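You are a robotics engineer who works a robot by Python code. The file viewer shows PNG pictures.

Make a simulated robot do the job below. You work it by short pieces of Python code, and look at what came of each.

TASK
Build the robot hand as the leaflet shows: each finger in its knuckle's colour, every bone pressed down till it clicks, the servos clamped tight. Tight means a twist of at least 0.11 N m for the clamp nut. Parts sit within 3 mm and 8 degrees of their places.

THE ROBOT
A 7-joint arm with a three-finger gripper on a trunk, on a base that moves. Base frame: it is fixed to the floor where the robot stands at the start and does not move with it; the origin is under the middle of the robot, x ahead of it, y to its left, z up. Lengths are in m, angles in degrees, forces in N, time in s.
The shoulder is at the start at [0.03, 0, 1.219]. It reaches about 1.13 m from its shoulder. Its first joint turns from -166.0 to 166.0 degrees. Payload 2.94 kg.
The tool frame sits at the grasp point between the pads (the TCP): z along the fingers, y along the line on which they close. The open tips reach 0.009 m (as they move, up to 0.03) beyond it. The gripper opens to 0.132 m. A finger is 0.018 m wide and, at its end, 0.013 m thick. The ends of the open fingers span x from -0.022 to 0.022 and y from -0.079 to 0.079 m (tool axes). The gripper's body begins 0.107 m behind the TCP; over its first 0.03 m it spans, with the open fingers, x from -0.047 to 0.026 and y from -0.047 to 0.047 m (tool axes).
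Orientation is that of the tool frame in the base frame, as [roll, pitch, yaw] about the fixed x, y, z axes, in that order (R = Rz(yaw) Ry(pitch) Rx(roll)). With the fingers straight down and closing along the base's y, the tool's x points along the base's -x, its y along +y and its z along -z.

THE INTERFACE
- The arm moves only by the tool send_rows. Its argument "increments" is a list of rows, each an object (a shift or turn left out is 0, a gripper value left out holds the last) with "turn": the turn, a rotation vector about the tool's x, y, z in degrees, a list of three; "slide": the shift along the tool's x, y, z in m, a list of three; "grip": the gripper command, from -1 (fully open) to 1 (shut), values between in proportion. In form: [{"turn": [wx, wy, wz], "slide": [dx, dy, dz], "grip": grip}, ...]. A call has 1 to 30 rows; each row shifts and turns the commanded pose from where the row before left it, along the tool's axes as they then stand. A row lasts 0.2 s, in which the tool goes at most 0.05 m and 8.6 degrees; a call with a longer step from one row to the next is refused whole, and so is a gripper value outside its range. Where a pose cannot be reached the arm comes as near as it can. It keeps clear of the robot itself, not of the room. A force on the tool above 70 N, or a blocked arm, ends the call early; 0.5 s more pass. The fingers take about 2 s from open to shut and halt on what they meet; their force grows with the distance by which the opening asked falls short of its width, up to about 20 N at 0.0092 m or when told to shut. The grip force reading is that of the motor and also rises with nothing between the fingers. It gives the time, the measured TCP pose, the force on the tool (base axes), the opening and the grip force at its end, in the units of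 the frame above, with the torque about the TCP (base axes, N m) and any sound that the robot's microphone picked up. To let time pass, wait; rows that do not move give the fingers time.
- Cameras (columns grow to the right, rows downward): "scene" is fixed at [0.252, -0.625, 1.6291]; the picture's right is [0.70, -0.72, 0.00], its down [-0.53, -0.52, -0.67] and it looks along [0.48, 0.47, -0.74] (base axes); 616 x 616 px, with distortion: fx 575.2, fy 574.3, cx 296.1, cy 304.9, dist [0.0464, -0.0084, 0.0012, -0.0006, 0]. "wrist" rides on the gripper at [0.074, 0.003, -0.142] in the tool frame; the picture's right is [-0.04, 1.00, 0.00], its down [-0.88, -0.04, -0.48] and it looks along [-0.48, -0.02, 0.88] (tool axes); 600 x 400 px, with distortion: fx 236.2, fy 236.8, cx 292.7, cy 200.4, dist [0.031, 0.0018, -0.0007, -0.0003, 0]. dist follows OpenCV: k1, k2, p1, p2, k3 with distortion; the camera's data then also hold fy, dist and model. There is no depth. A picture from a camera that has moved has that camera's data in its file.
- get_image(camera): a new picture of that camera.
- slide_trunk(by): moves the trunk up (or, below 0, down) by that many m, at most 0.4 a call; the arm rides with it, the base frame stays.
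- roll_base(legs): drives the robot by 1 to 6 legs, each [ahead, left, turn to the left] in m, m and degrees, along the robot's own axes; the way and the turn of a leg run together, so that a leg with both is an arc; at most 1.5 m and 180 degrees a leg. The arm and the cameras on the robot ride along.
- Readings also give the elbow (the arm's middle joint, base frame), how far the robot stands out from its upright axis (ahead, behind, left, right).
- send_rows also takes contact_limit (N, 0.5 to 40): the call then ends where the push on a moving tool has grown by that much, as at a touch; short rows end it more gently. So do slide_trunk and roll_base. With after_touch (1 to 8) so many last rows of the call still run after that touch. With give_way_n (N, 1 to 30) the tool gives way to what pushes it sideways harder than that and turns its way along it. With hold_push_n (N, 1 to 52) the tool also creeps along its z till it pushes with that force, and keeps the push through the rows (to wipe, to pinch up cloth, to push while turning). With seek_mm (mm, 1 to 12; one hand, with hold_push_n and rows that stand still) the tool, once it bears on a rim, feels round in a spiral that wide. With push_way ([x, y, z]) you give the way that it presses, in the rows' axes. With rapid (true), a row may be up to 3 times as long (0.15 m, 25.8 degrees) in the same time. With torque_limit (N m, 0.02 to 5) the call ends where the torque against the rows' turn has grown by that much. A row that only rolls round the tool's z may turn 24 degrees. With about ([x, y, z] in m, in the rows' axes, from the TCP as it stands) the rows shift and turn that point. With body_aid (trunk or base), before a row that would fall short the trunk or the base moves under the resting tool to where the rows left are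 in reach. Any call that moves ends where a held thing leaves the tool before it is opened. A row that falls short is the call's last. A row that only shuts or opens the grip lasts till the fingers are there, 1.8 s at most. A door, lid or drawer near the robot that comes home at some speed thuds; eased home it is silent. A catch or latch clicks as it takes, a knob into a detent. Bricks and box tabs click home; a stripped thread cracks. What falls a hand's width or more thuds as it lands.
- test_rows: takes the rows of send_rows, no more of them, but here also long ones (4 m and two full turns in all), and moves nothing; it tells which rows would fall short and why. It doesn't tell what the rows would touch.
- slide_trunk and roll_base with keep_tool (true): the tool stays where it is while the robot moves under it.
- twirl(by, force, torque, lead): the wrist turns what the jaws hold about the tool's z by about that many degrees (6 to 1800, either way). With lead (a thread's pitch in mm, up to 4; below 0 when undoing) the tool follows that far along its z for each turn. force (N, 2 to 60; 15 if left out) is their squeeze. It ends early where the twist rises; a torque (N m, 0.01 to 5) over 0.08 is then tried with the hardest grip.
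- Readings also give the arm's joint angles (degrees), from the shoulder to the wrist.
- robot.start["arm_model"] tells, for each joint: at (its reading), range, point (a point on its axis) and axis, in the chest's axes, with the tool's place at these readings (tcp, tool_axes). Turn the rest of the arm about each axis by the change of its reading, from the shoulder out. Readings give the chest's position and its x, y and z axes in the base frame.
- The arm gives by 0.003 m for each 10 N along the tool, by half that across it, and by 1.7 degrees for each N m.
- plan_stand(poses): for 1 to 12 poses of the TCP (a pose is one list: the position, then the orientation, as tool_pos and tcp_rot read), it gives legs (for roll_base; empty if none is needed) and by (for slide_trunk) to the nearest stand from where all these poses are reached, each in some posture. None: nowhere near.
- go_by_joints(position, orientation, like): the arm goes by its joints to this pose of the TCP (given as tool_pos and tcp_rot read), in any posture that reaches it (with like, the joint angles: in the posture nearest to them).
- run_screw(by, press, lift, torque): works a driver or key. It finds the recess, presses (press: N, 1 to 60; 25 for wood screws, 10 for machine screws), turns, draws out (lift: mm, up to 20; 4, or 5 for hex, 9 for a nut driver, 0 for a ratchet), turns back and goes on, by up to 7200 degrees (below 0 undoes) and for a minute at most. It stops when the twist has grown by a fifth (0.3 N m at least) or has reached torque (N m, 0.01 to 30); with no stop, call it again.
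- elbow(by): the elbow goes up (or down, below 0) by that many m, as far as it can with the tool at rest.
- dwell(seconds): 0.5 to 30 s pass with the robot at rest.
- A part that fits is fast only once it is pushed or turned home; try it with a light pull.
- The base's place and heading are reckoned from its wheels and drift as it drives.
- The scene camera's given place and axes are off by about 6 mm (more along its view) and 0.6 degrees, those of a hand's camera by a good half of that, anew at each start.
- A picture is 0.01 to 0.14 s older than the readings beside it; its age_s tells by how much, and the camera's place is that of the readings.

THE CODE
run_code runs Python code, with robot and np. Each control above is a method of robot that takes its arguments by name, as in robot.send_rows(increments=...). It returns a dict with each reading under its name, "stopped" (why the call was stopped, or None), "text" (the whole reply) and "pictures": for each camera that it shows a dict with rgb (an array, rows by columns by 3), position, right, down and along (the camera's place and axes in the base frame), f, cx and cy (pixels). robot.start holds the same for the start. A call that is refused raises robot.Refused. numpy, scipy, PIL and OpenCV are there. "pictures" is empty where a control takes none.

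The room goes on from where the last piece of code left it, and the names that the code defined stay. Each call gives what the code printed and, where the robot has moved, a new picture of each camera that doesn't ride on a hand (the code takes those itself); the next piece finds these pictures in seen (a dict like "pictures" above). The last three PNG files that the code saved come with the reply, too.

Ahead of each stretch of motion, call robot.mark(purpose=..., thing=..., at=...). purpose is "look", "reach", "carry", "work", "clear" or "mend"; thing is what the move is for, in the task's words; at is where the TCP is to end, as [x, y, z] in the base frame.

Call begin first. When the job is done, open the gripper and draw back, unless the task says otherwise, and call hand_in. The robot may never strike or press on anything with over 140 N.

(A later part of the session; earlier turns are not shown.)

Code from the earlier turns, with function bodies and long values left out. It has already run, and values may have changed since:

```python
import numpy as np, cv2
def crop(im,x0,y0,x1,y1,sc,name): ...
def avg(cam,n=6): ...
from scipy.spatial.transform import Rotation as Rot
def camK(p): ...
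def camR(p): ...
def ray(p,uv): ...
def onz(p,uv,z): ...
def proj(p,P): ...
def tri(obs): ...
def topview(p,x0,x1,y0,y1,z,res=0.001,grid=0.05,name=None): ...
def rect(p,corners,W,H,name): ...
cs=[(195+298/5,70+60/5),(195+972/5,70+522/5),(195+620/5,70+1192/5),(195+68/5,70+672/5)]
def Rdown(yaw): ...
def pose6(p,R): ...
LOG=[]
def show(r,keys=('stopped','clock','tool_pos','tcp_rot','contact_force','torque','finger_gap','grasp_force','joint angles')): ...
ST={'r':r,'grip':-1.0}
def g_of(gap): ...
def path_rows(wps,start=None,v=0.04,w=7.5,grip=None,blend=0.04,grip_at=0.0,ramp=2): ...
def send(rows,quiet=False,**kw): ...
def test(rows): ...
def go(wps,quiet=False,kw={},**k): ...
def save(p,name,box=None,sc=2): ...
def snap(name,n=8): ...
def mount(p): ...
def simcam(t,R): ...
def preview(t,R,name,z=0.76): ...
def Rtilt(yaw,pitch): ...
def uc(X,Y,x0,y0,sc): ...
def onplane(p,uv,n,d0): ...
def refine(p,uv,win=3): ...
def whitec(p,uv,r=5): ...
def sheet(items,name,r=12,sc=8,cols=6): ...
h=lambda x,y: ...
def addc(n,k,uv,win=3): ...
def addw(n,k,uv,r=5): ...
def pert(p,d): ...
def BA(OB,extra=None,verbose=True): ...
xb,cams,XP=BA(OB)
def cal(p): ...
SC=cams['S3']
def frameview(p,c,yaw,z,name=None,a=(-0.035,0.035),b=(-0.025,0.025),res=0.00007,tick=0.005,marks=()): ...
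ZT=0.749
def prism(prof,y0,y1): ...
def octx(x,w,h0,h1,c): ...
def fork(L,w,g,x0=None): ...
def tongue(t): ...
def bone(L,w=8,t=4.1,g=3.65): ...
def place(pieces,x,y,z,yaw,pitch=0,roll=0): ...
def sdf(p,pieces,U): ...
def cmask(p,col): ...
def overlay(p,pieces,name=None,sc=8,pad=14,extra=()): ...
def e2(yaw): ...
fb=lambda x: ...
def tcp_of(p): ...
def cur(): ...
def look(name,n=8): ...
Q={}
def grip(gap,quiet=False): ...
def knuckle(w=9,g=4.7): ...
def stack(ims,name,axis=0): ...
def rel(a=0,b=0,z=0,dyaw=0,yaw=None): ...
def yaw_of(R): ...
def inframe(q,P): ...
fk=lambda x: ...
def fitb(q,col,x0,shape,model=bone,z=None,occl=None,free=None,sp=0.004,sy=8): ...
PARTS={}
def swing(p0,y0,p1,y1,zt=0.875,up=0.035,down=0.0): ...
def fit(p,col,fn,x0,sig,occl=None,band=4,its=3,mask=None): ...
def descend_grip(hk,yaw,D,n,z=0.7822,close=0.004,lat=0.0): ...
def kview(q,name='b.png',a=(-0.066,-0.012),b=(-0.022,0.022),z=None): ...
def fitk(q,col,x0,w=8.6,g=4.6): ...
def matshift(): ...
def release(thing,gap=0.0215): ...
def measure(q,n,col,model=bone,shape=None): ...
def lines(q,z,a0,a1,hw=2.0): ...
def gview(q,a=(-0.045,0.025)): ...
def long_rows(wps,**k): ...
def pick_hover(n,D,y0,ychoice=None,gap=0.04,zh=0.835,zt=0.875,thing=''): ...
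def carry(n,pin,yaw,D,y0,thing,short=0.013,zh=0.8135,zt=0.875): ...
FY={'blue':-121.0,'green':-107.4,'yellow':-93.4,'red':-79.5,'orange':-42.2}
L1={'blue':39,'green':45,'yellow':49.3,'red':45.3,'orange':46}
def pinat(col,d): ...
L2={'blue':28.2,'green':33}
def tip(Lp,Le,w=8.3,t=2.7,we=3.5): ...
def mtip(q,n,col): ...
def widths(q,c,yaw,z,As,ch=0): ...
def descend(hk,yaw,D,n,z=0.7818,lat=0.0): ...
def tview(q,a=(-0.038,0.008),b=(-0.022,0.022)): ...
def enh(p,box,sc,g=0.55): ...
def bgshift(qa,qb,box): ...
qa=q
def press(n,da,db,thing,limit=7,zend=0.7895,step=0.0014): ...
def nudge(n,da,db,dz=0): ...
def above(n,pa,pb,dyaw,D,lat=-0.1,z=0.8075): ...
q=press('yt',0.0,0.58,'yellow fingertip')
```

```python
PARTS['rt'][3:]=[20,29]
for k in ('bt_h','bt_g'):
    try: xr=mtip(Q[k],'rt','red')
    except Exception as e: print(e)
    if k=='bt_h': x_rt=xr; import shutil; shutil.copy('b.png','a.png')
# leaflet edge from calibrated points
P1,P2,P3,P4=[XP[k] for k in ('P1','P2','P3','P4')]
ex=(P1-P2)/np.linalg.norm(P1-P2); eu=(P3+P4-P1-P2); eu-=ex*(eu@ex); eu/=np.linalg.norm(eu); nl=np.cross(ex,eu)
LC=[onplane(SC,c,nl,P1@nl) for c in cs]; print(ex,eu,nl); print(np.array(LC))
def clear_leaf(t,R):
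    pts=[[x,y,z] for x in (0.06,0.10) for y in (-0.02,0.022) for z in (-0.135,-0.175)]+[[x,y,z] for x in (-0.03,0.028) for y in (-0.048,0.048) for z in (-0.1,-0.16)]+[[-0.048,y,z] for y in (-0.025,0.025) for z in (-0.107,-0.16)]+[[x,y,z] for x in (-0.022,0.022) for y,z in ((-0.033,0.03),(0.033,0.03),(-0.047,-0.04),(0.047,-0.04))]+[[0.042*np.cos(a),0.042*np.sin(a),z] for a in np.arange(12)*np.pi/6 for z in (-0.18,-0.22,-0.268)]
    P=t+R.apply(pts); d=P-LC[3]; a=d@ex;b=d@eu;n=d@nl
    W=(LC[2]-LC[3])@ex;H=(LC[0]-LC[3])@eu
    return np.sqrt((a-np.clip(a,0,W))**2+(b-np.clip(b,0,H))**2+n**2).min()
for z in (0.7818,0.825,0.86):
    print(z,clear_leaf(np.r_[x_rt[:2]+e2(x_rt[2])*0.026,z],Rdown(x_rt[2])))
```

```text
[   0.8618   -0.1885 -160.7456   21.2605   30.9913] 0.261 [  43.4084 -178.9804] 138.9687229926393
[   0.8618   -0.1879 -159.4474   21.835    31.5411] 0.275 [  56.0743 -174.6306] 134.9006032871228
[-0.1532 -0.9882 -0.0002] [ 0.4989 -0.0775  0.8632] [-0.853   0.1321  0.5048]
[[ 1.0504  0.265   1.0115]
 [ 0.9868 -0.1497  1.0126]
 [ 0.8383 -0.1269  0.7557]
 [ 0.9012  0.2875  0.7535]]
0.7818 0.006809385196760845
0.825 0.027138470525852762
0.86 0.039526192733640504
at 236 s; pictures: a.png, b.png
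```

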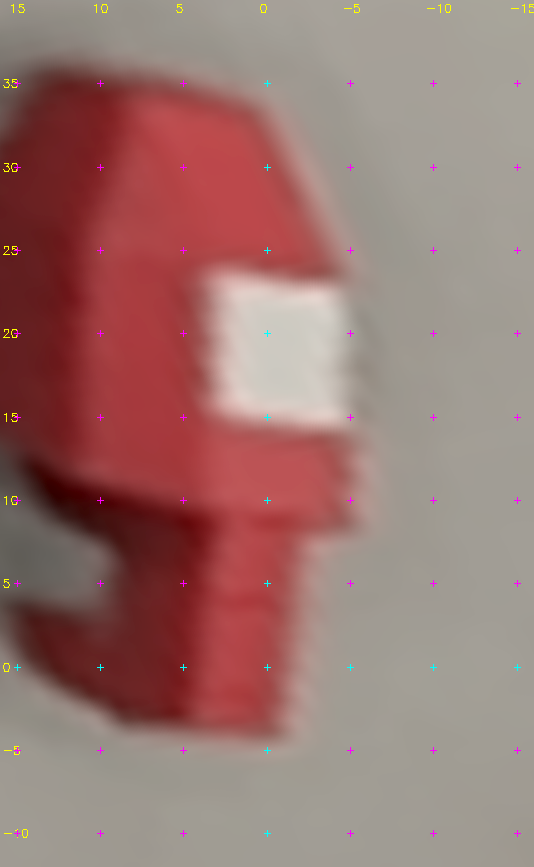

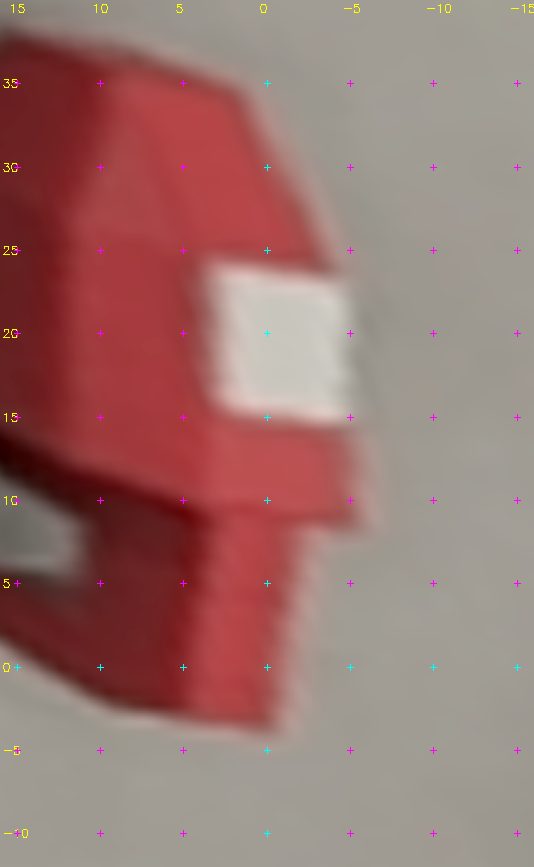

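```python
PARTS['rt'][:3]=[0.8615,-0.1903,-166]
g=PARTS['rt'][:2]+e2(-166)*0.026
print([round(clear_leaf(np.r_[g,z],Rdown(-166)),4) for z in (0.7818,0.80,0.825,0.86)])
def path_clear(rows):
    t,R=cur(); m=[]
    for r_ in rows:
        t=t+R.apply(r_.get('slide',[0,0,0])); R=R*Rot.from_rotvec(r_.get('turn',[0,0,0]),degrees=True); m.append(clear_leaf(t,R))
    return np.round(min(m),4),int(np.argmin(m))
rows,kw=long_rows(swing(cur()[0],-95.2,np.r_[g,0.825],-166,zt=0.865,up=0.045)); print(path_clear(rows),len(rows))
assert path_clear(rows)[0]>0.02
release('yellow fingertip',0.023)
q=pick_hover('rt',0.026,-95.2,thing='red fingertip',zt=0.865,gap=0.034,zh=0.825)
x=mtip(q,'rt','red'); widths(q,x,x[2],ZT+0.012,[8,12,16,18,19,20,21,22,23,24]); save(q,'a.png')
s=avg('scene',3); save(s,'c.png',(290,130,430,340),5)
```

```text
[np.float64(0.0119), np.float64(0.0157), np.float64(0.0257), np.float64(0.0383)]
(np.float64(0.0257), 11) 12
released 0.0233 [0.4, -0.3, -0.6] [0.5866, -0.5024, 0.7935]
None [0.8359, -0.1968, 0.8226] [179.8, 0.2, 14.3] [11.1, 26.8, 32.4, 80.2, -0.4, 40.4, 154.9] rows 12 {} err [-0.4 -0.2 -2.4]
[   0.8607   -0.1909 -167.9315   19.174    28.8693] 0.105 [-25.4735  -0.1807] -165.72208851611978
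8 -8.55 8.35 w 16.9 c -0.1
12 -8.25 8.1 w 16.35 c -0.07
16 -8.2 7.85 w 16.05 c -0.17
18 -8.1 7.95 w 16.05 c -0.07
19 -8.0 7.9 w 15.9 c -0.05
20 -7.9 7.85 w 15.75 c -0.02
21 -7.7 7.8 w 15.5 c 0.05
22 -7.45 7.25 w 14.7 c -0.1
23 -7.0 6.8 w 13.8 c -0.1
24 -6.3 6.45 w 12.75 c 0.08
at 240 s; pictures: scene, b.png, a.png, c.png
```

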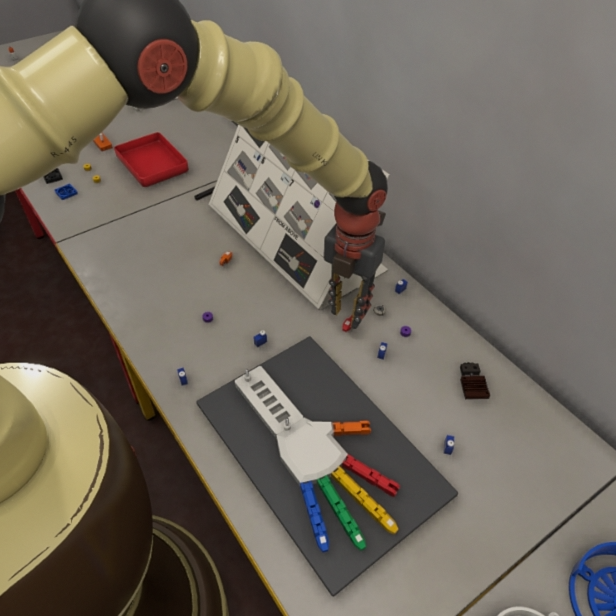

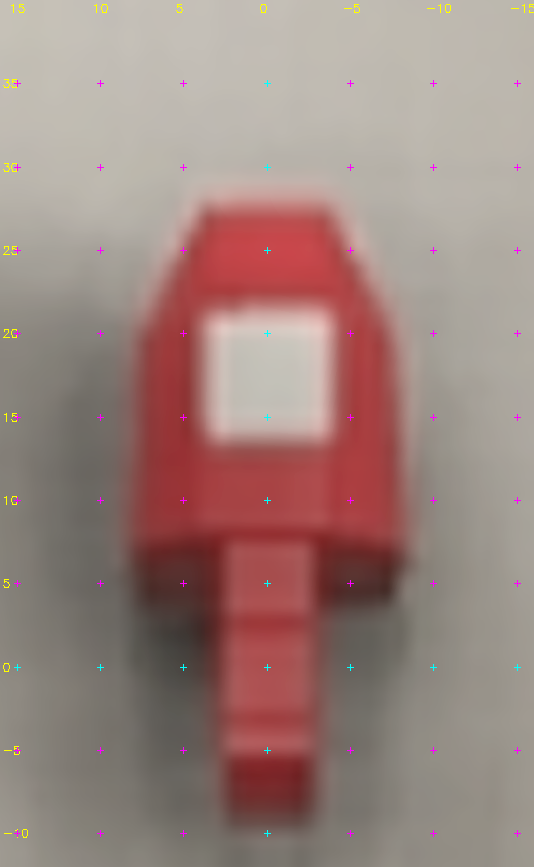

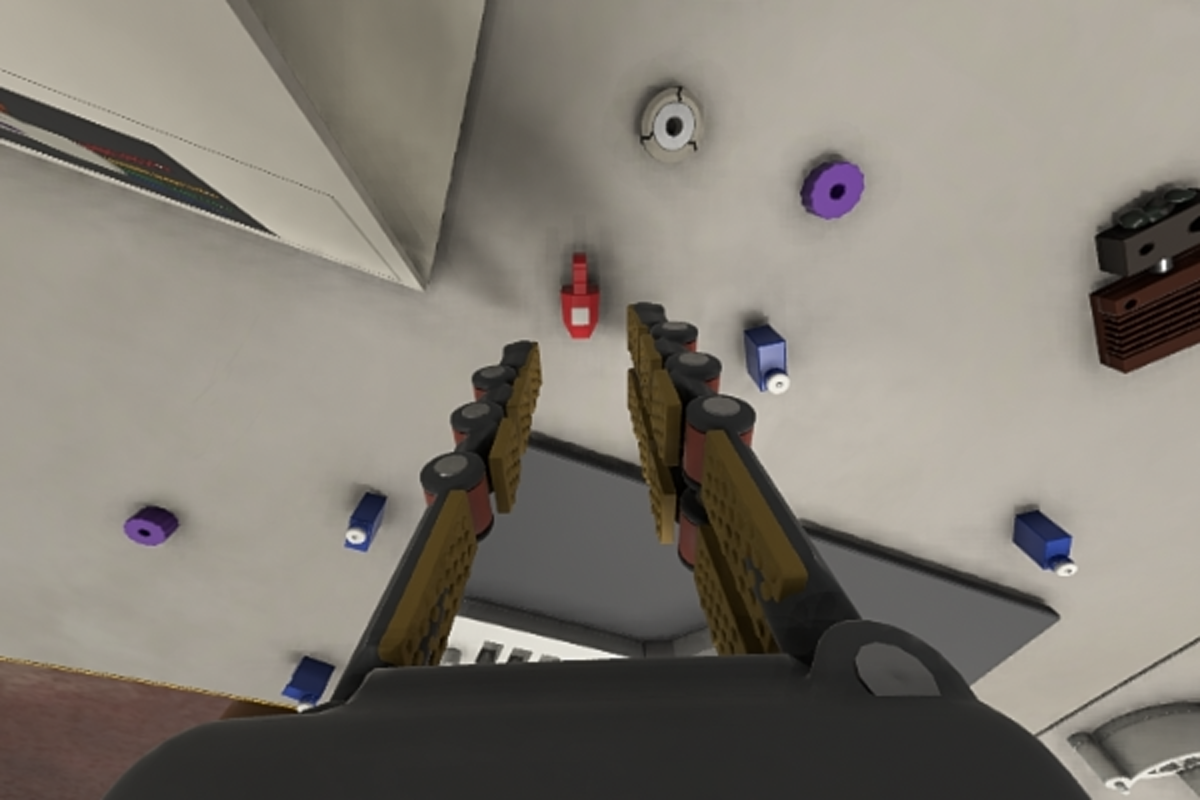

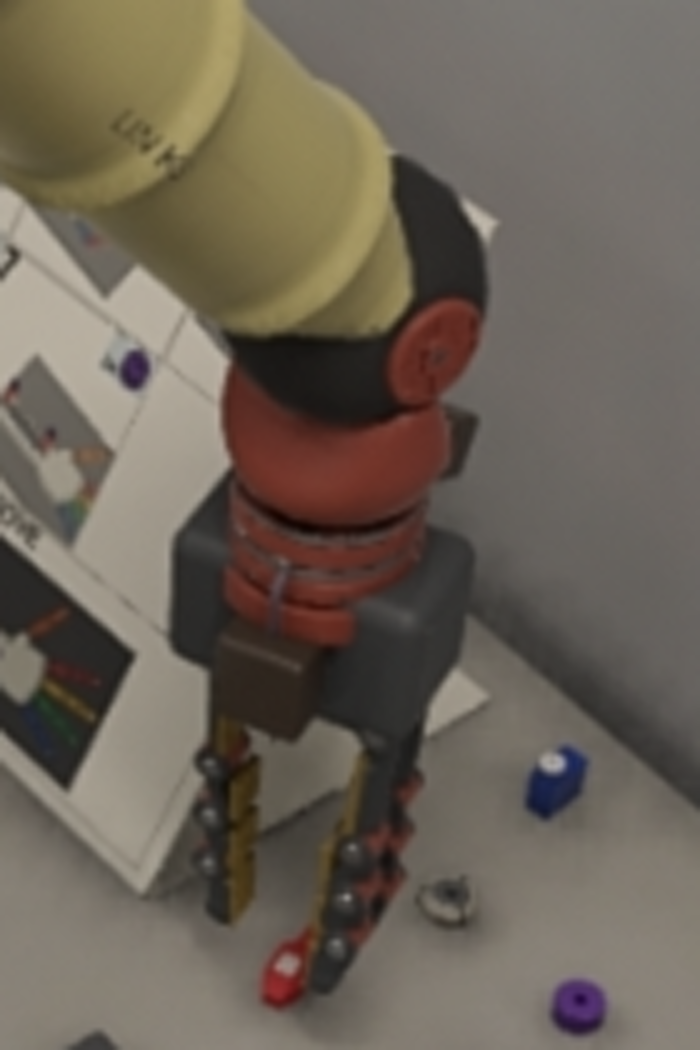

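```python
yaw=x[2]; hk=x[:2]-e2(yaw)*0.0004
print(clear_leaf(np.r_[hk+e2(yaw)*0.0267,0.7818],Rdown(yaw)))
q=descend_grip(hk,yaw,0.0267,'rt',z=0.7818); tview(q,a=(-0.042,0.008))
```

```text
0.014846291625526834
{'stopped': None, 'clock': 242.6, 'tool_pos': [0.8339, -0.1967, 0.7819], 'tcp_rot': [-179.8, 0.0, 12.0], 'contact_force': [0.1, -0.1, 0.1], 'torque': [0.06, 0.01, 0.01], 'finger_gap': 0.0165, 'grasp_force': 20.1, 'joint angles': [11.3, 30.1, 33.9, 79.0, 0.3, 36.8, 156.4]}
  | mean force: [0.07, -0.37, -0.12] | joints allow a turn about the tool's z of: [10.0, -330.0]
[-0.2 -0.7  0.4]
lines [(np.float64(-37.7), np.float64(3.5)), (np.float64(-35.7), np.float64(24.8)), (np.float64(-34.2), np.float64(2.2)), (np.float64(-29.6), np.float64(11.1)), (np.float64(-24.0), np.float64(14.6)), (np.float64(-20.4), np.float64(1.9)), (np.float64(-18.3), np.float64(13.6))]
at 243 s; pictures: scene, b.png
```

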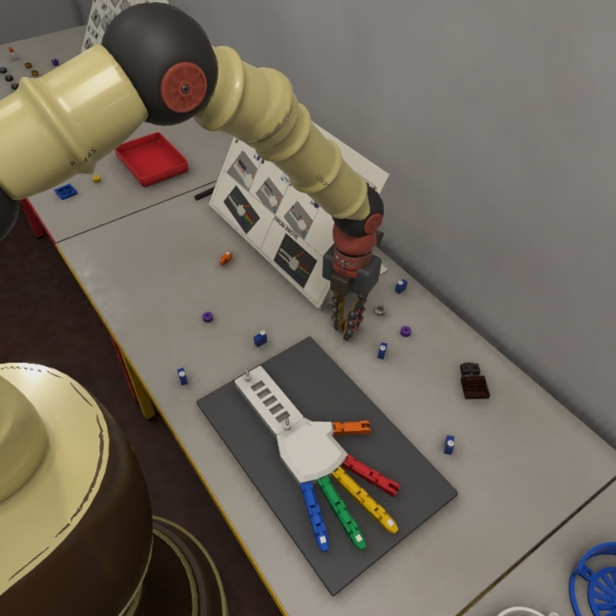

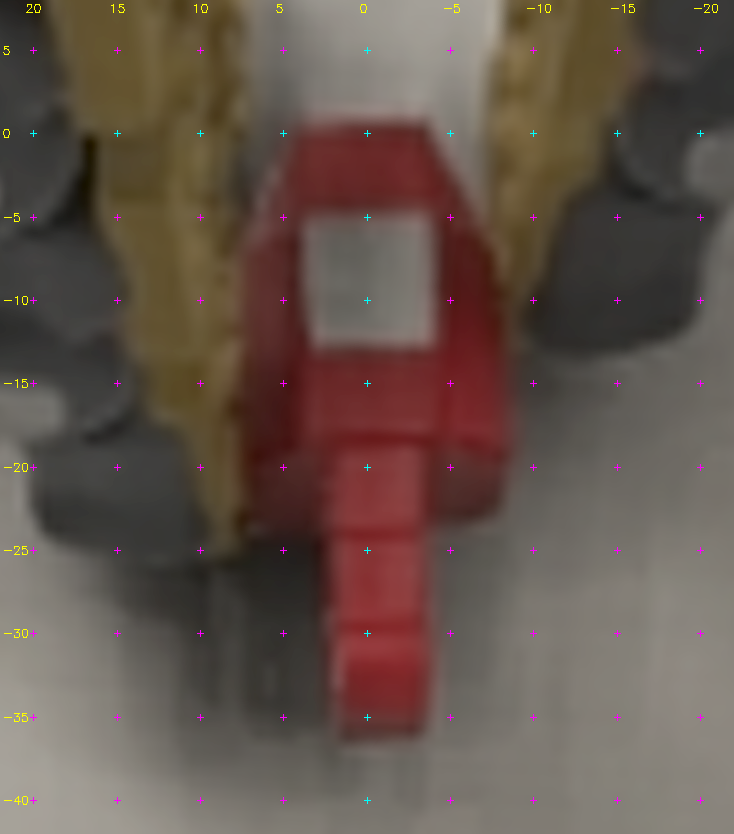

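```python
D=0.0266
def carry(n,pin,yaw,D,y0,thing,short=0.013,zh=0.8135,zt=0.875):
    hov=np.r_[np.array(pin[:2])+e2(yaw)*(D+short),zh]; t,R=cur()
    wps=swing(t,y0,hov,yaw,zt=zt,down=0.025,up=0.04)
    rows,kw=long_rows(wps); pc=path_clear(rows); print('leaflet clearance',pc); assert pc[0]>0.012
    robot.mark(purpose='carry',thing=thing,at=[float(v) for v in np.r_[np.array(pin[:2])+e2(yaw)*D,0.794]])
    r=send(rows+[{}]*min(2,30-len(rows)),True,**kw); print(r['stopped'],r['tool_pos'],r['tcp_rot'],r['finger_gap'],r['joint angles'],'rows',len(rows),kw,'err',np.round((cur()[0]-hov)*1000,1))
    return look(n+'_k')
q=carry('rt',pinat('red',L1['red']+L2['red']),FY['red']-1.8,D,yaw,'red fingertip',zt=0.865,zh=0.8135,short=0.013)
print(q['tcp'][0],yaw_of(q['tcp'][1])); kview(q,a=(-0.073,-0.003),b=(-0.018,0.018));
```

```text
leaflet clearance (np.float64(0.0172), 0)
None [0.6411, -0.5026, 0.8126] [180.0, 0.0, 98.7] 0.0165 [46.0, 24.3, 34.6, 83.8, 0.2, 36.9, 35.2] rows 14 {} err [-0.5  2.4 -0.9]
[ 0.6412 -0.5039  0.8127] -81.31110300634667
at 247 s; pictures: scene, b.png
```

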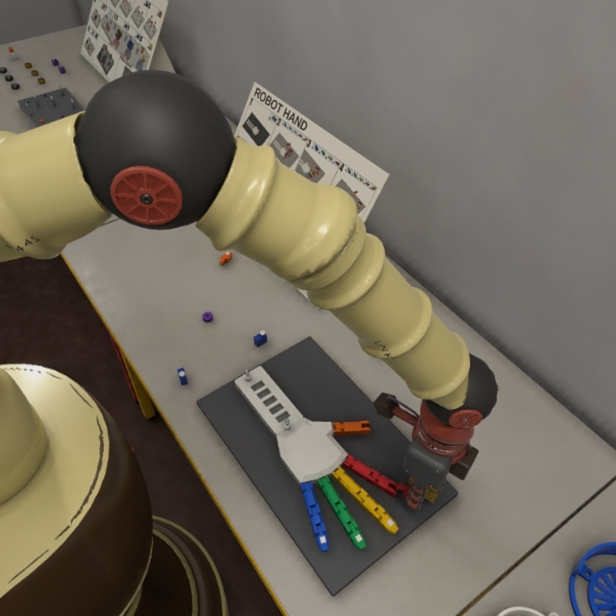

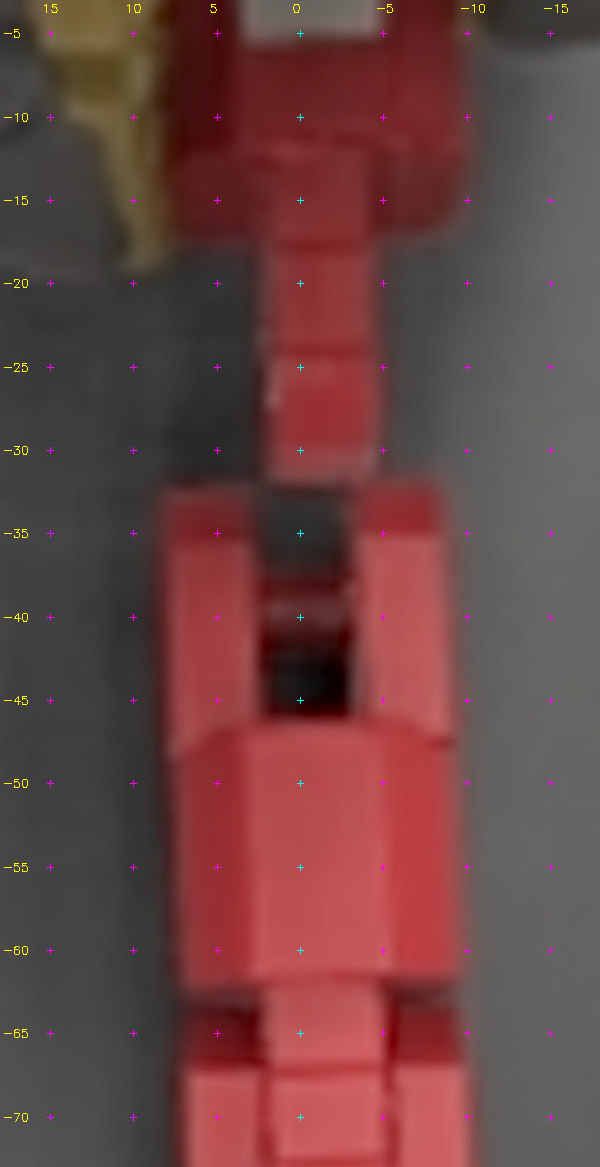

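```python
q=above('rt',-38.05,-0.4,0.0,D,lat=-1.1,z=0.8085)
kview(q,a=(-0.052,-0.008),b=(-0.015,0.015));
```

```text
None [0.6395, -0.4918, 0.8079] [180.0, -0.1, 98.7] [-0.2, 0.6, 0.8]
err [-0.3  0.7 -0.5]
at 248 s; pictures: scene, b.png
```

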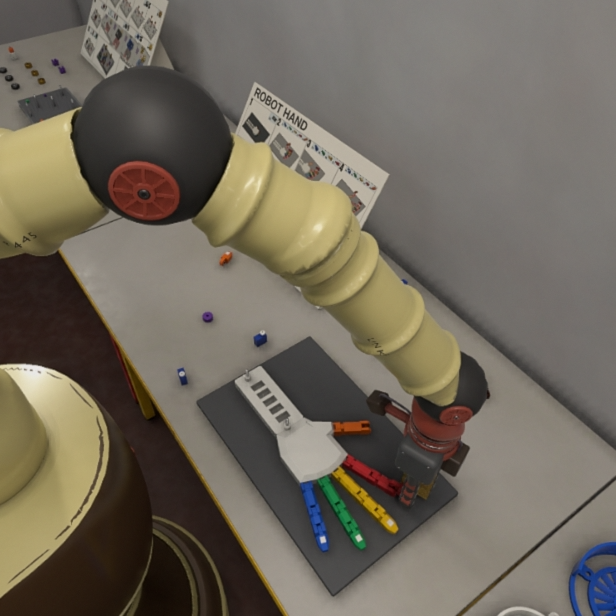

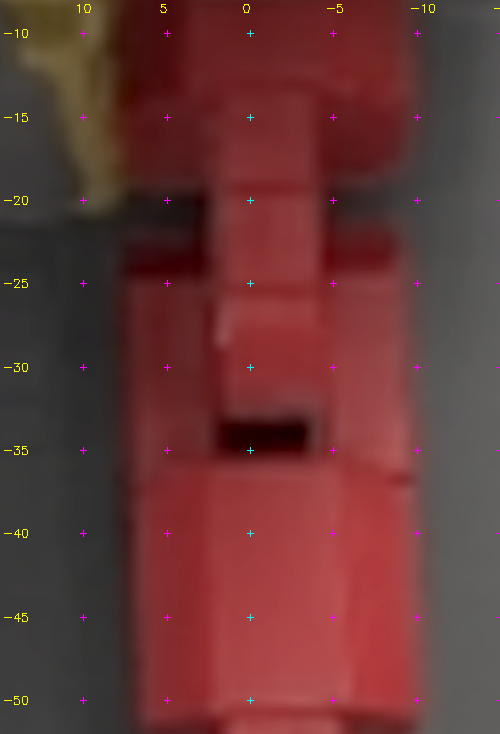

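```python
q=press('rt',-0.5,0.2,'red fingertip'); print(q['tcp'][0])
kview(q,a=(-0.045,0.005),b=(-0.02,0.02));
```

```text
stopped in row 15: [0.6405, -0.4915, 0.7947] [-180.0, 0.1, 98.6] [-0.4, -0.7, 0.6] [0.06, 0.08, -0.02] 0.0165 ['heard: snap']
[ 0.6408 -0.4918  0.794 ]
at 252 s; pictures: scene, b.png
```

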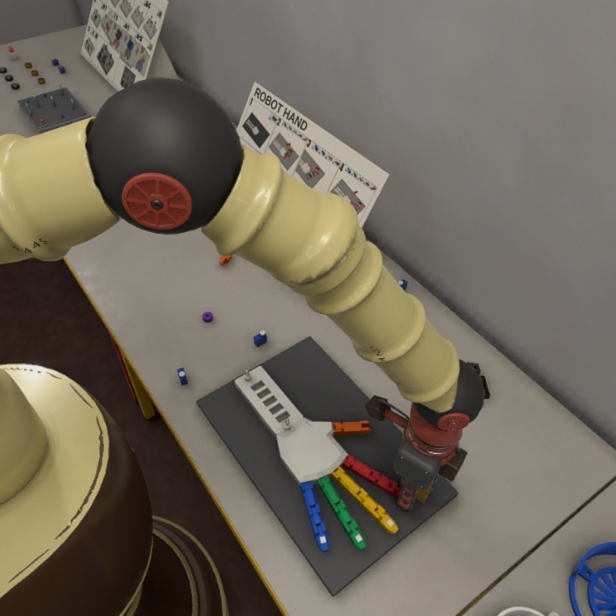

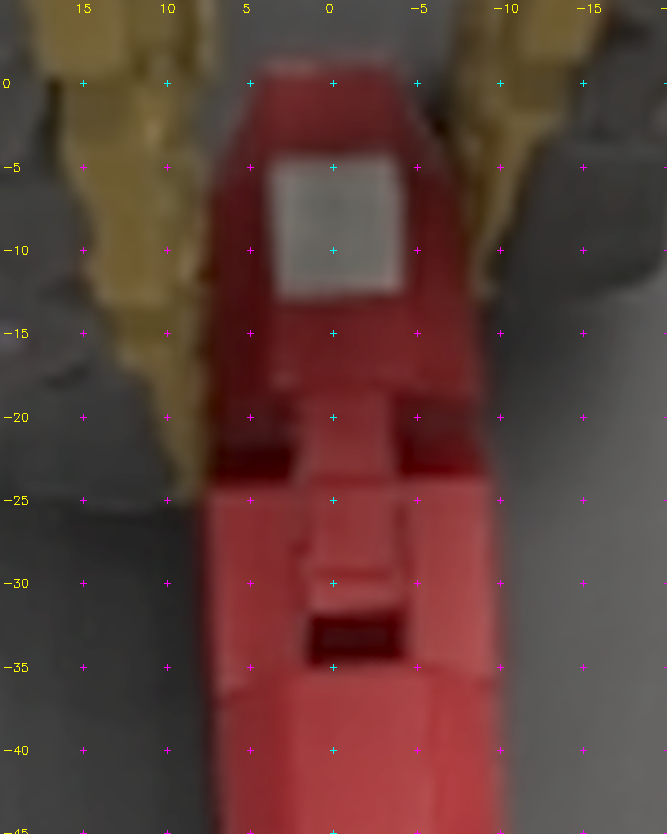

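```python
def pick_hover(n,D,y0,ychoice=None,gap=0.04,zh=0.835,zt=0.875,thing=''):
    x=PARTS[n]; yw=x[2] if ychoice is None else ychoice
    g=x[:2]+e2(yw)*D; t,R=cur()
    wps=swing(t,y0,np.r_[g,zh],yw,zt=zt,up=0.045)
    rows,kw=long_rows(wps,grip=g_of(gap),grip_at=0.25); pc=path_clear(rows); print('leaflet clearance',pc); assert pc[0]>0.012
    robot.mark(purpose='reach',thing=thing,at=[float(g[0]),float(g[1]),0.782])
    r=send(rows+[{}]*min(1,30-len(rows)),True,**kw); print(r['stopped'],r['tool_pos'],r['tcp_rot'],r['joint angles'],'rows',len(rows),kw,'err',np.round((cur()[0]-wps[-1][0])*1000,1))
    return look(n+'_h')
PARTS['ot']=np.array([0.7905,0.1125,21,25,33])
print(clear_leaf(np.r_[PARTS['ot'][:2]+e2(21)*0.03,0.7818],Rdown(21)))
release('red fingertip',0.023)
q=pick_hover('ot',0.029,-81.3,thing='orange thumb tip',zt=0.88,gap=0.034,zh=0.825)
x=mtip(q,'ot','orange'); widths(q,x,x[2],ZT+0.012,[8,12,16,20,22,23,24,25,26,27])
```

```text
0.02117177046219077
released 0.023 [0.2, 0.5, 0.3] [0.6408, -0.4917, 0.7947]
leaflet clearance (np.float64(0.0399), 16)
None [0.8144, 0.1245, 0.8239] [-179.8, -0.1, -159.0] [-19.0, 26.8, 32.5, 80.0, -0.4, 40.5, -1.8] rows 17 {} err [-3.2  1.6 -1.1]
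[ 0.7897  0.1141 19.8589 27.1659 35.8014] 0.209 [-26.7022  -1.0684] 21.037585118614942
8 -7.8 8.35 w 16.15 c 0.28
12 -4.65 11.0 w 15.65 c 3.18
16 -4.65 10.9 w 15.55 c 3.13
20 -11.6 10.85 w 22.45 c -0.37
22 -11.6 10.9 w 22.5 c -0.35
23 -11.55 10.9 w 22.45 c -0.32
24 -11.6 11.0 w 22.6 c -0.3
25 -10.7 11.0 w 21.7 c 0.15
26 -10.05 11.0 w 21.05 c 0.48
27 -9.8 11.0 w 20.8 c 0.6
at 257 s; pictures: scene, b.png
```

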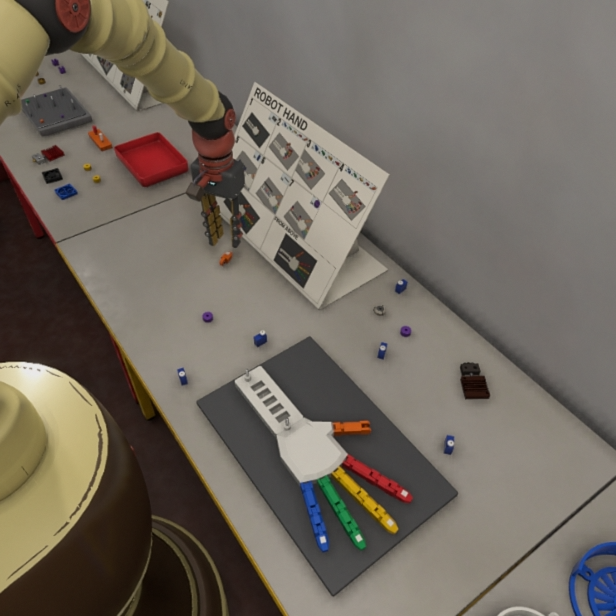

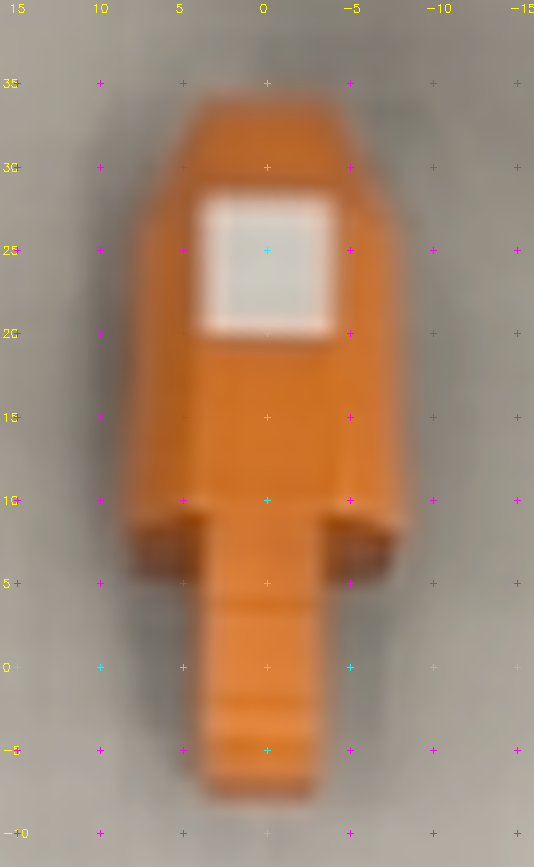

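```python
yaw=x[2]-0.4; hk=x[:2]+e2(yaw)*0.0008+e2(yaw+90)*0.0003
print(clear_leaf(np.r_[hk+e2(yaw)*0.031,0.7818],Rdown(yaw)))
q=descend_grip(hk,yaw,0.031,'ot',z=0.7818); tview(q,a=(-0.044,0.008))
```

```text
0.020888471580677807
{'stopped': None, 'clock': 259.3, 'tool_pos': [0.8214, 0.1242, 0.7827], 'tcp_rot': [179.7, 0.0, -160.4], 'contact_force': [-0.4, -0.2, -0.5], 'torque': [0.01, 0.01, -0.02], 'finger_gap': 0.0164, 'grasp_force': 20.3, 'joint angles': [-18.5, 30.9, 33.5, 77.8, 0.5, 37.6, -1.4]}
  | mean force: [-0.01, 0.28, -0.24] | joints allow a turn about the tool's z of: [170.0, -170.0]
[ 1.5 -1.6  0.7]
lines [(np.float64(-41.5), np.float64(2.8)), (np.float64(-39.4), np.float64(29.8)), (np.float64(-37.0), np.float64(1.6)), (np.float64(-33.6), np.float64(7.1)), (np.float64(-28.0), np.float64(7.3))]
at 259 s; pictures: scene, b.png
```

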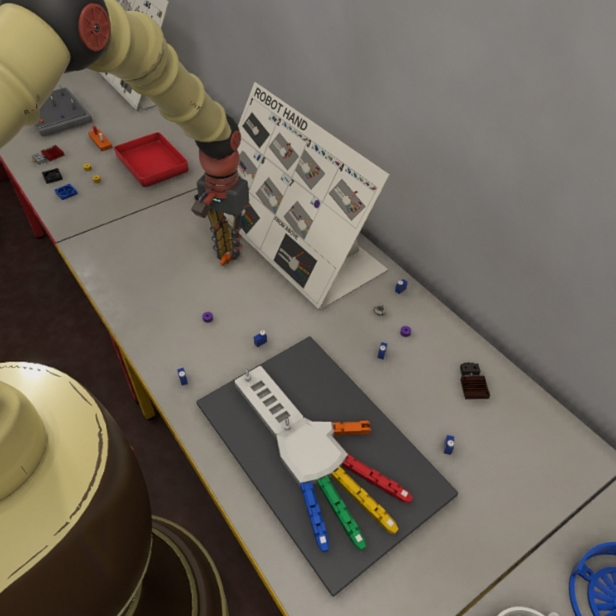

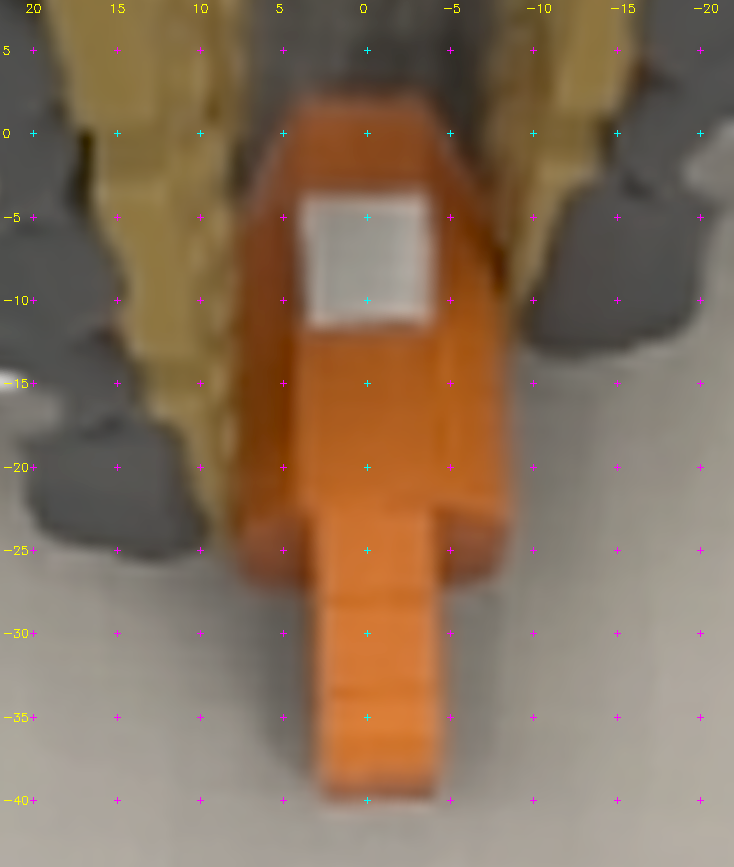

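```python
D=0.0306
q=carry('ot',pinat('orange',L1['orange']),FY['orange']-1.3,D,yaw,'orange thumb tip',zt=0.87,zh=0.8135,short=0.012)
print(q['tcp'][0],yaw_of(q['tcp'][1])); kview(q,a=(-0.075,-0.008),b=(-0.018,0.018));
```

```text
leaflet clearance (np.float64(0.022), 0)
None [0.7202, -0.3932, 0.8113] [-179.9, 0.1, 136.7] 0.0164 [32.8, 23.4, 35.3, 84.7, -0.1, 36.3, 10.6] rows 15 {} err [ 0.   2.9 -2.2]
[ 0.7201 -0.3933  0.812 ] -43.31082555732293
at 264 s; pictures: scene, b.png
```

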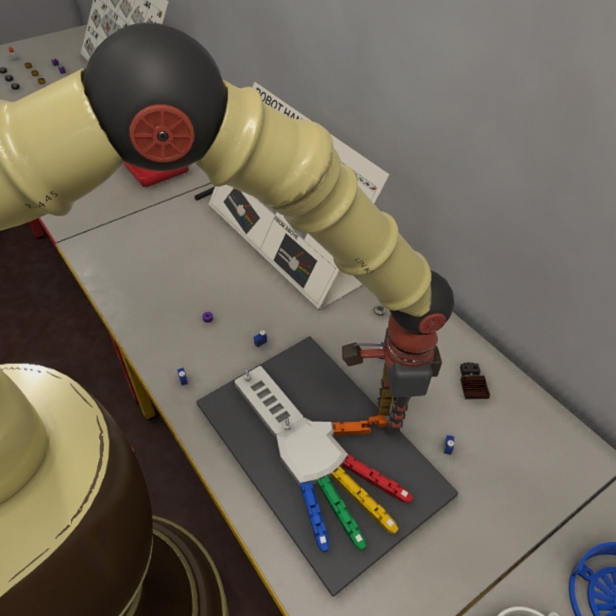

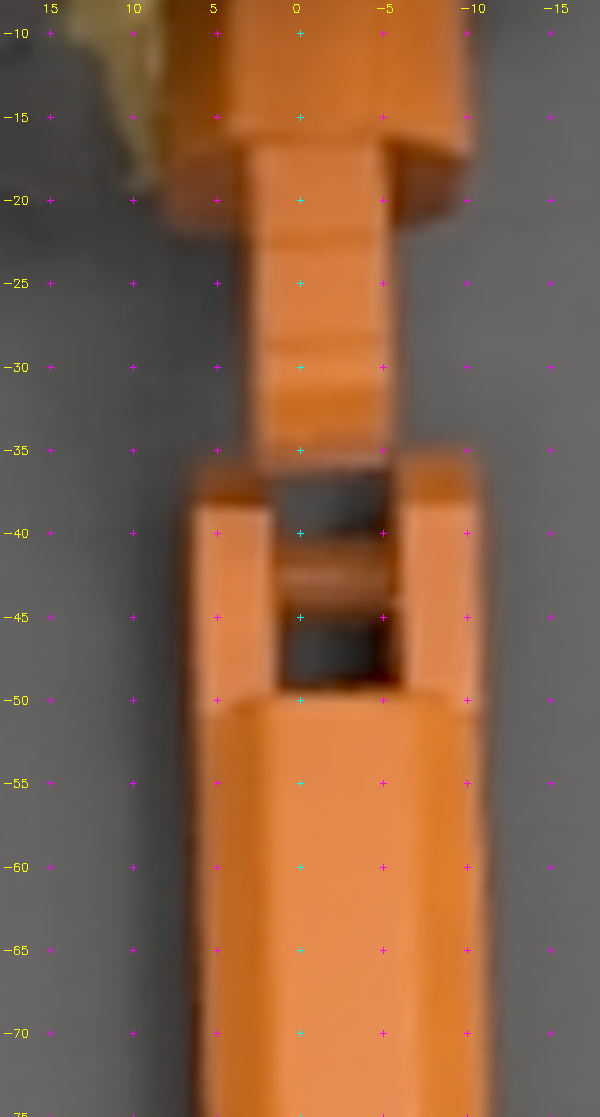

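```python
q=above('ot',-41.15,-2.2,-0.2,D,lat=-0.7,z=0.8088)
kview(q,a=(-0.055,-0.012),b=(-0.015,0.015));
```

```text
None [0.7114, -0.3887, 0.8087] [-179.9, 0.1, 136.7] [0.4, 0.1, -0.1]
err [ 1.1 -2.3 -0.6]
at 265 s; pictures: scene, b.png
```

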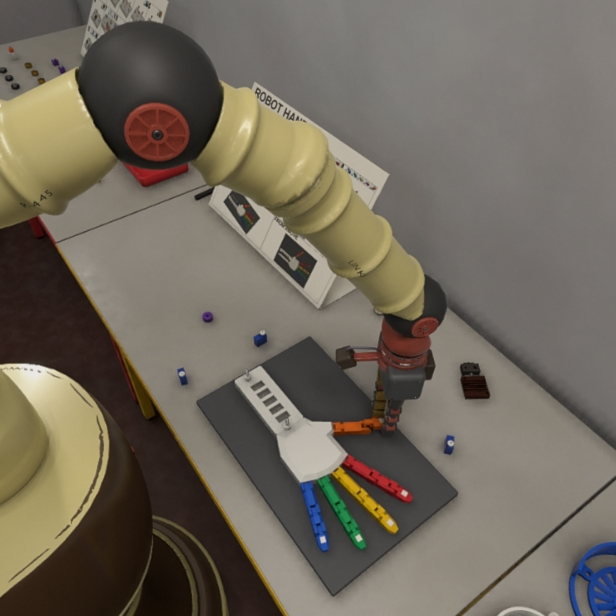

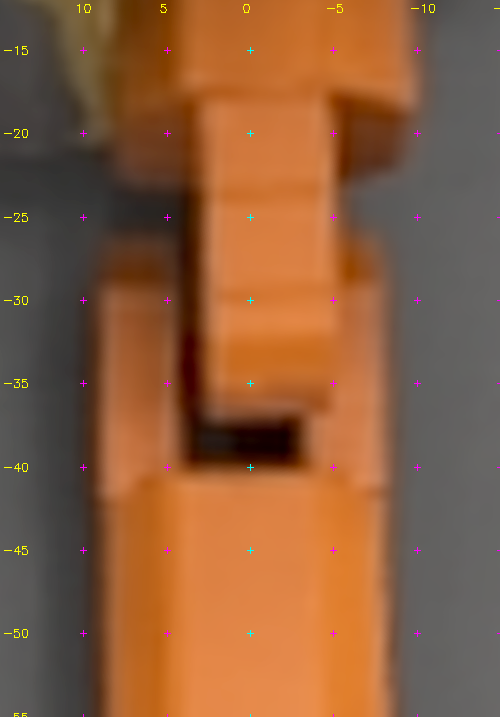

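```python
q=nudge('ot',-1.2,1.25,0.2)
kview(q,a=(-0.055,-0.012),b=(-0.015,0.015));
```

```text
[0.7124, -0.3871, 0.8085] [179.6, 0.1, 136.7] [1.1, 0.5, 0.3]
at 266 s; pictures: scene, b.png
```

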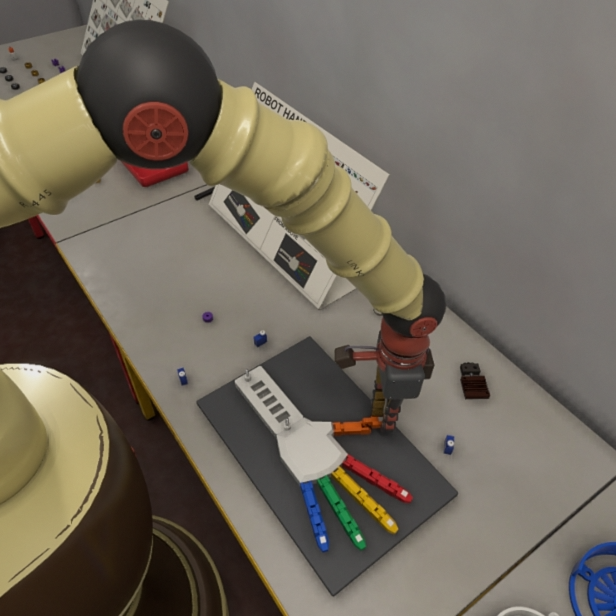

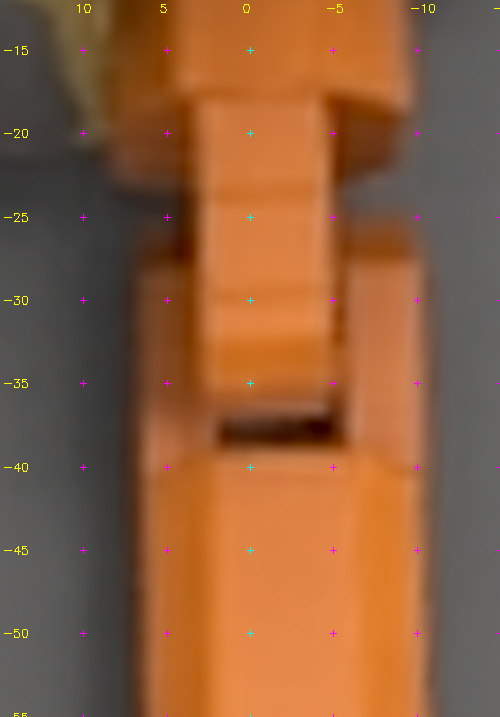

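```python
qa=q
for i in range(2):
    r=robot.dwell(seconds=0.5); ST['r']=r; q=look('ot_w'); print(r['tool_pos'],r['tcp_rot'],r['joint angles'],r['chest position'],bgshift(qa,q,(270,90,310,125)))
kview(q,a=(-0.055,-0.012),b=(-0.015,0.015));
for t_ in LOG[-3:]: print([l for l in t_.split('\n') if l.startswith(('joint a','chest','trunk','robot x'))])
```

```text
[0.7122, -0.3873, 0.8084] [179.6, 0.0, 136.7] [32.9, 22.4, 36.1, 86.2, 0.8, 35.0, 9.8] [0.202, -0.0792, 1.1039] [ 0.21 -0.9 ]
[0.7122, -0.3873, 0.8084] [179.6, -0.1, 136.8] [32.9, 22.4, 36.1, 86.2, 0.8, 35.0, 9.8] [0.202, -0.0792, 1.1039] [ 0.24 -1.18]
['joint angles: [32.8, 23.4, 35.3, 84.7, -0.1, 36.3, 10.6]', 'trunk travel left (down, up): [-0.168, 0.372]', 'robot x, y, heading: [0.196, -0.0776, -0.0]', 'chest position: [0.202, -0.0792, 1.1039]', 'chest axes: [[1.0, 0.0008, -0.0045], [-0.0008, 1.0, 0.0015], [0.0045, -0.0015, 1.0]]']
['joint angles: [32.9, 22.6, 36.0, 86.1, 0.0, 35.2, 10.4]', 'trunk travel left (down, up): [-0.168, 0.372]', 'robot x, y, heading: [0.196, -0.0776, -0.0]', 'chest position: [0.202, -0.0793, 1.1039]', 'chest axes: [[1.0, 0.0009, -0.0044], [-0.0008, 1.0, 0.0016], [0.0044, -0.0016, 1.0]]']
['joint angles: [32.9, 22.4, 36.1, 86.2, 0.8, 35.0, 9.9]', 'trunk travel left (down, up): [-0.168, 0.372]', 'robot x, y, heading: [0.196, -0.0776, -0.0]', 'chest position: [0.202, -0.0792, 1.1039]', 'chest axes: [[1.0, 0.0008, -0.0044], [-0.0008, 1.0, 0.0016], [0.0044, -0.0015, 1.0]]']
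at 267 s; pictures: scene, b.png
```

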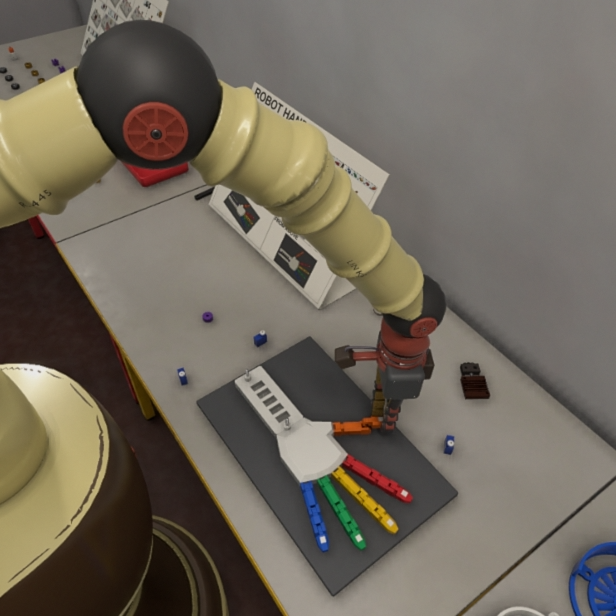

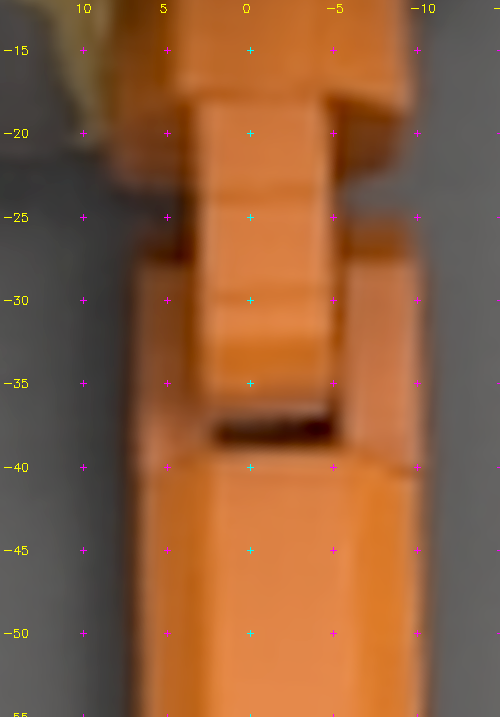

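```python
qa=q
q=nudge('ot',0.0,-0.7,0.2); print(ST['r']['joint angles'],bgshift(qa,q,(270,90,310,125)))
kview(q,a=(-0.055,-0.012),b=(-0.015,0.015));
```

```text
[0.7116, -0.3889, 0.8079] [179.6, -0.1, 136.8] [-0.3, 0.3, 0.3]
[33.0, 22.4, 36.0, 86.2, 0.8, 35.1, 9.7] [ 1.45 -0.27]
at 267 s; pictures: scene, b.png
```

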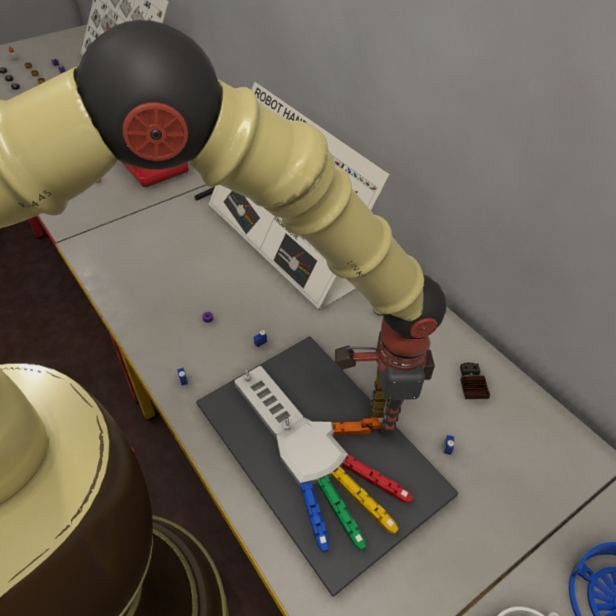

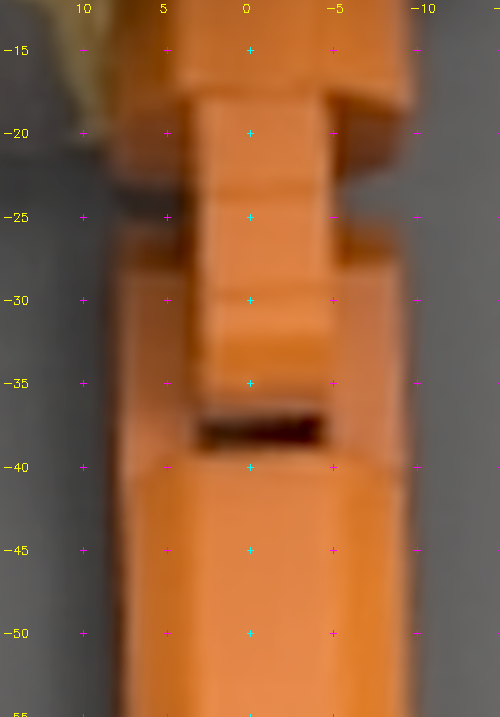

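```python
q=press('ot',0.0,0.0,'orange thumb tip'); print(q['tcp'][0])
kview(q,a=(-0.047,0.005),b=(-0.02,0.02));
```

```text
stopped in row 16: [0.7112, -0.3877, 0.7939] [179.6, -0.1, 136.8] [-0.3, 1.1, 0.5] [0.0, 0.06, 0.0] 0.0164 ['heard: snap']
[ 0.7115 -0.3879  0.7941]
at 271 s; pictures: scene, b.png
```

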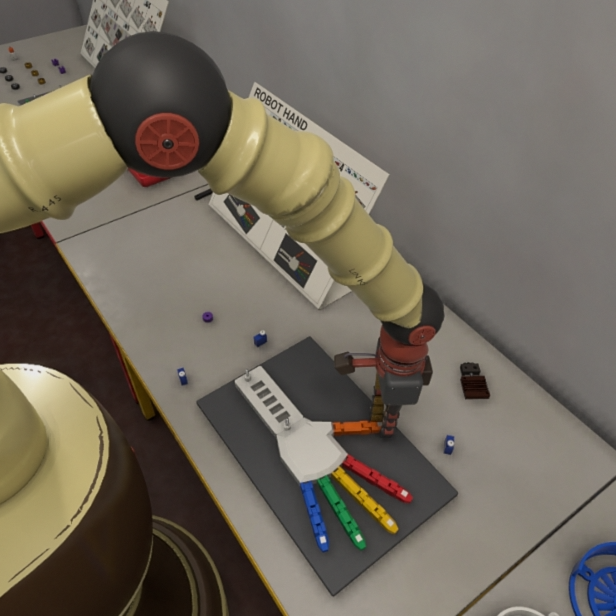

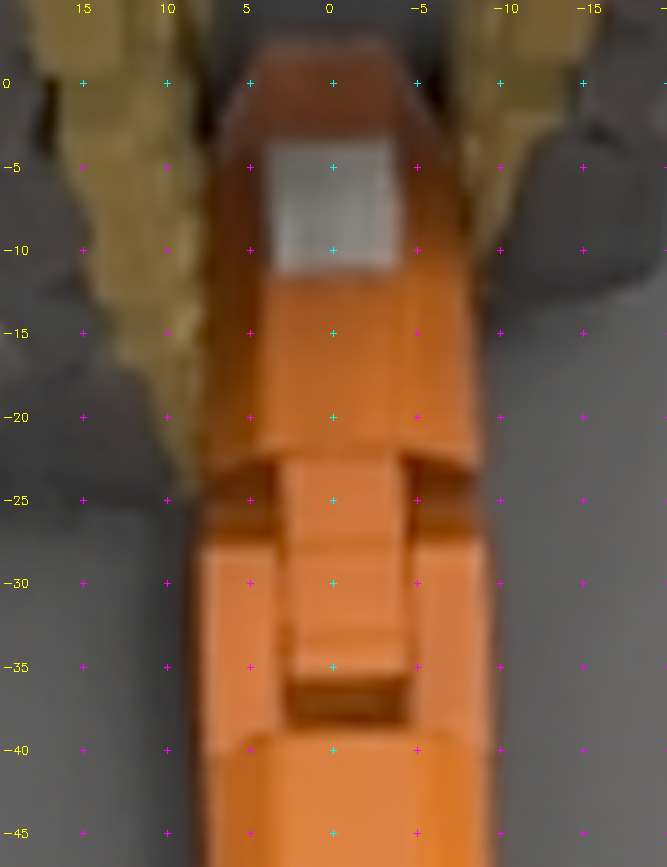

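```python
save(Q['rp_h'],'a.png',(410,10,600,150),7)
stack([enh(Q['rp_h'],(315,10,360,68),9,0.8),enh(Q['bm_h'],(55,48,125,98),9,0.8),enh(Q['bt_h'],(402,40,468,82),9,0.8)],'b.png',1)
o1=topview(Q['rp_h'],0.575,0.665,-0.29,-0.12,0.776,0.00014,0.01); o2=topview(cams['palm0'],0.575,0.665,-0.29,-0.12,0.776,0.00014,0.01)
stack([o1,o2],'c.png')
```

```text
at 271 s; pictures: a.png, b.png, c.png
```

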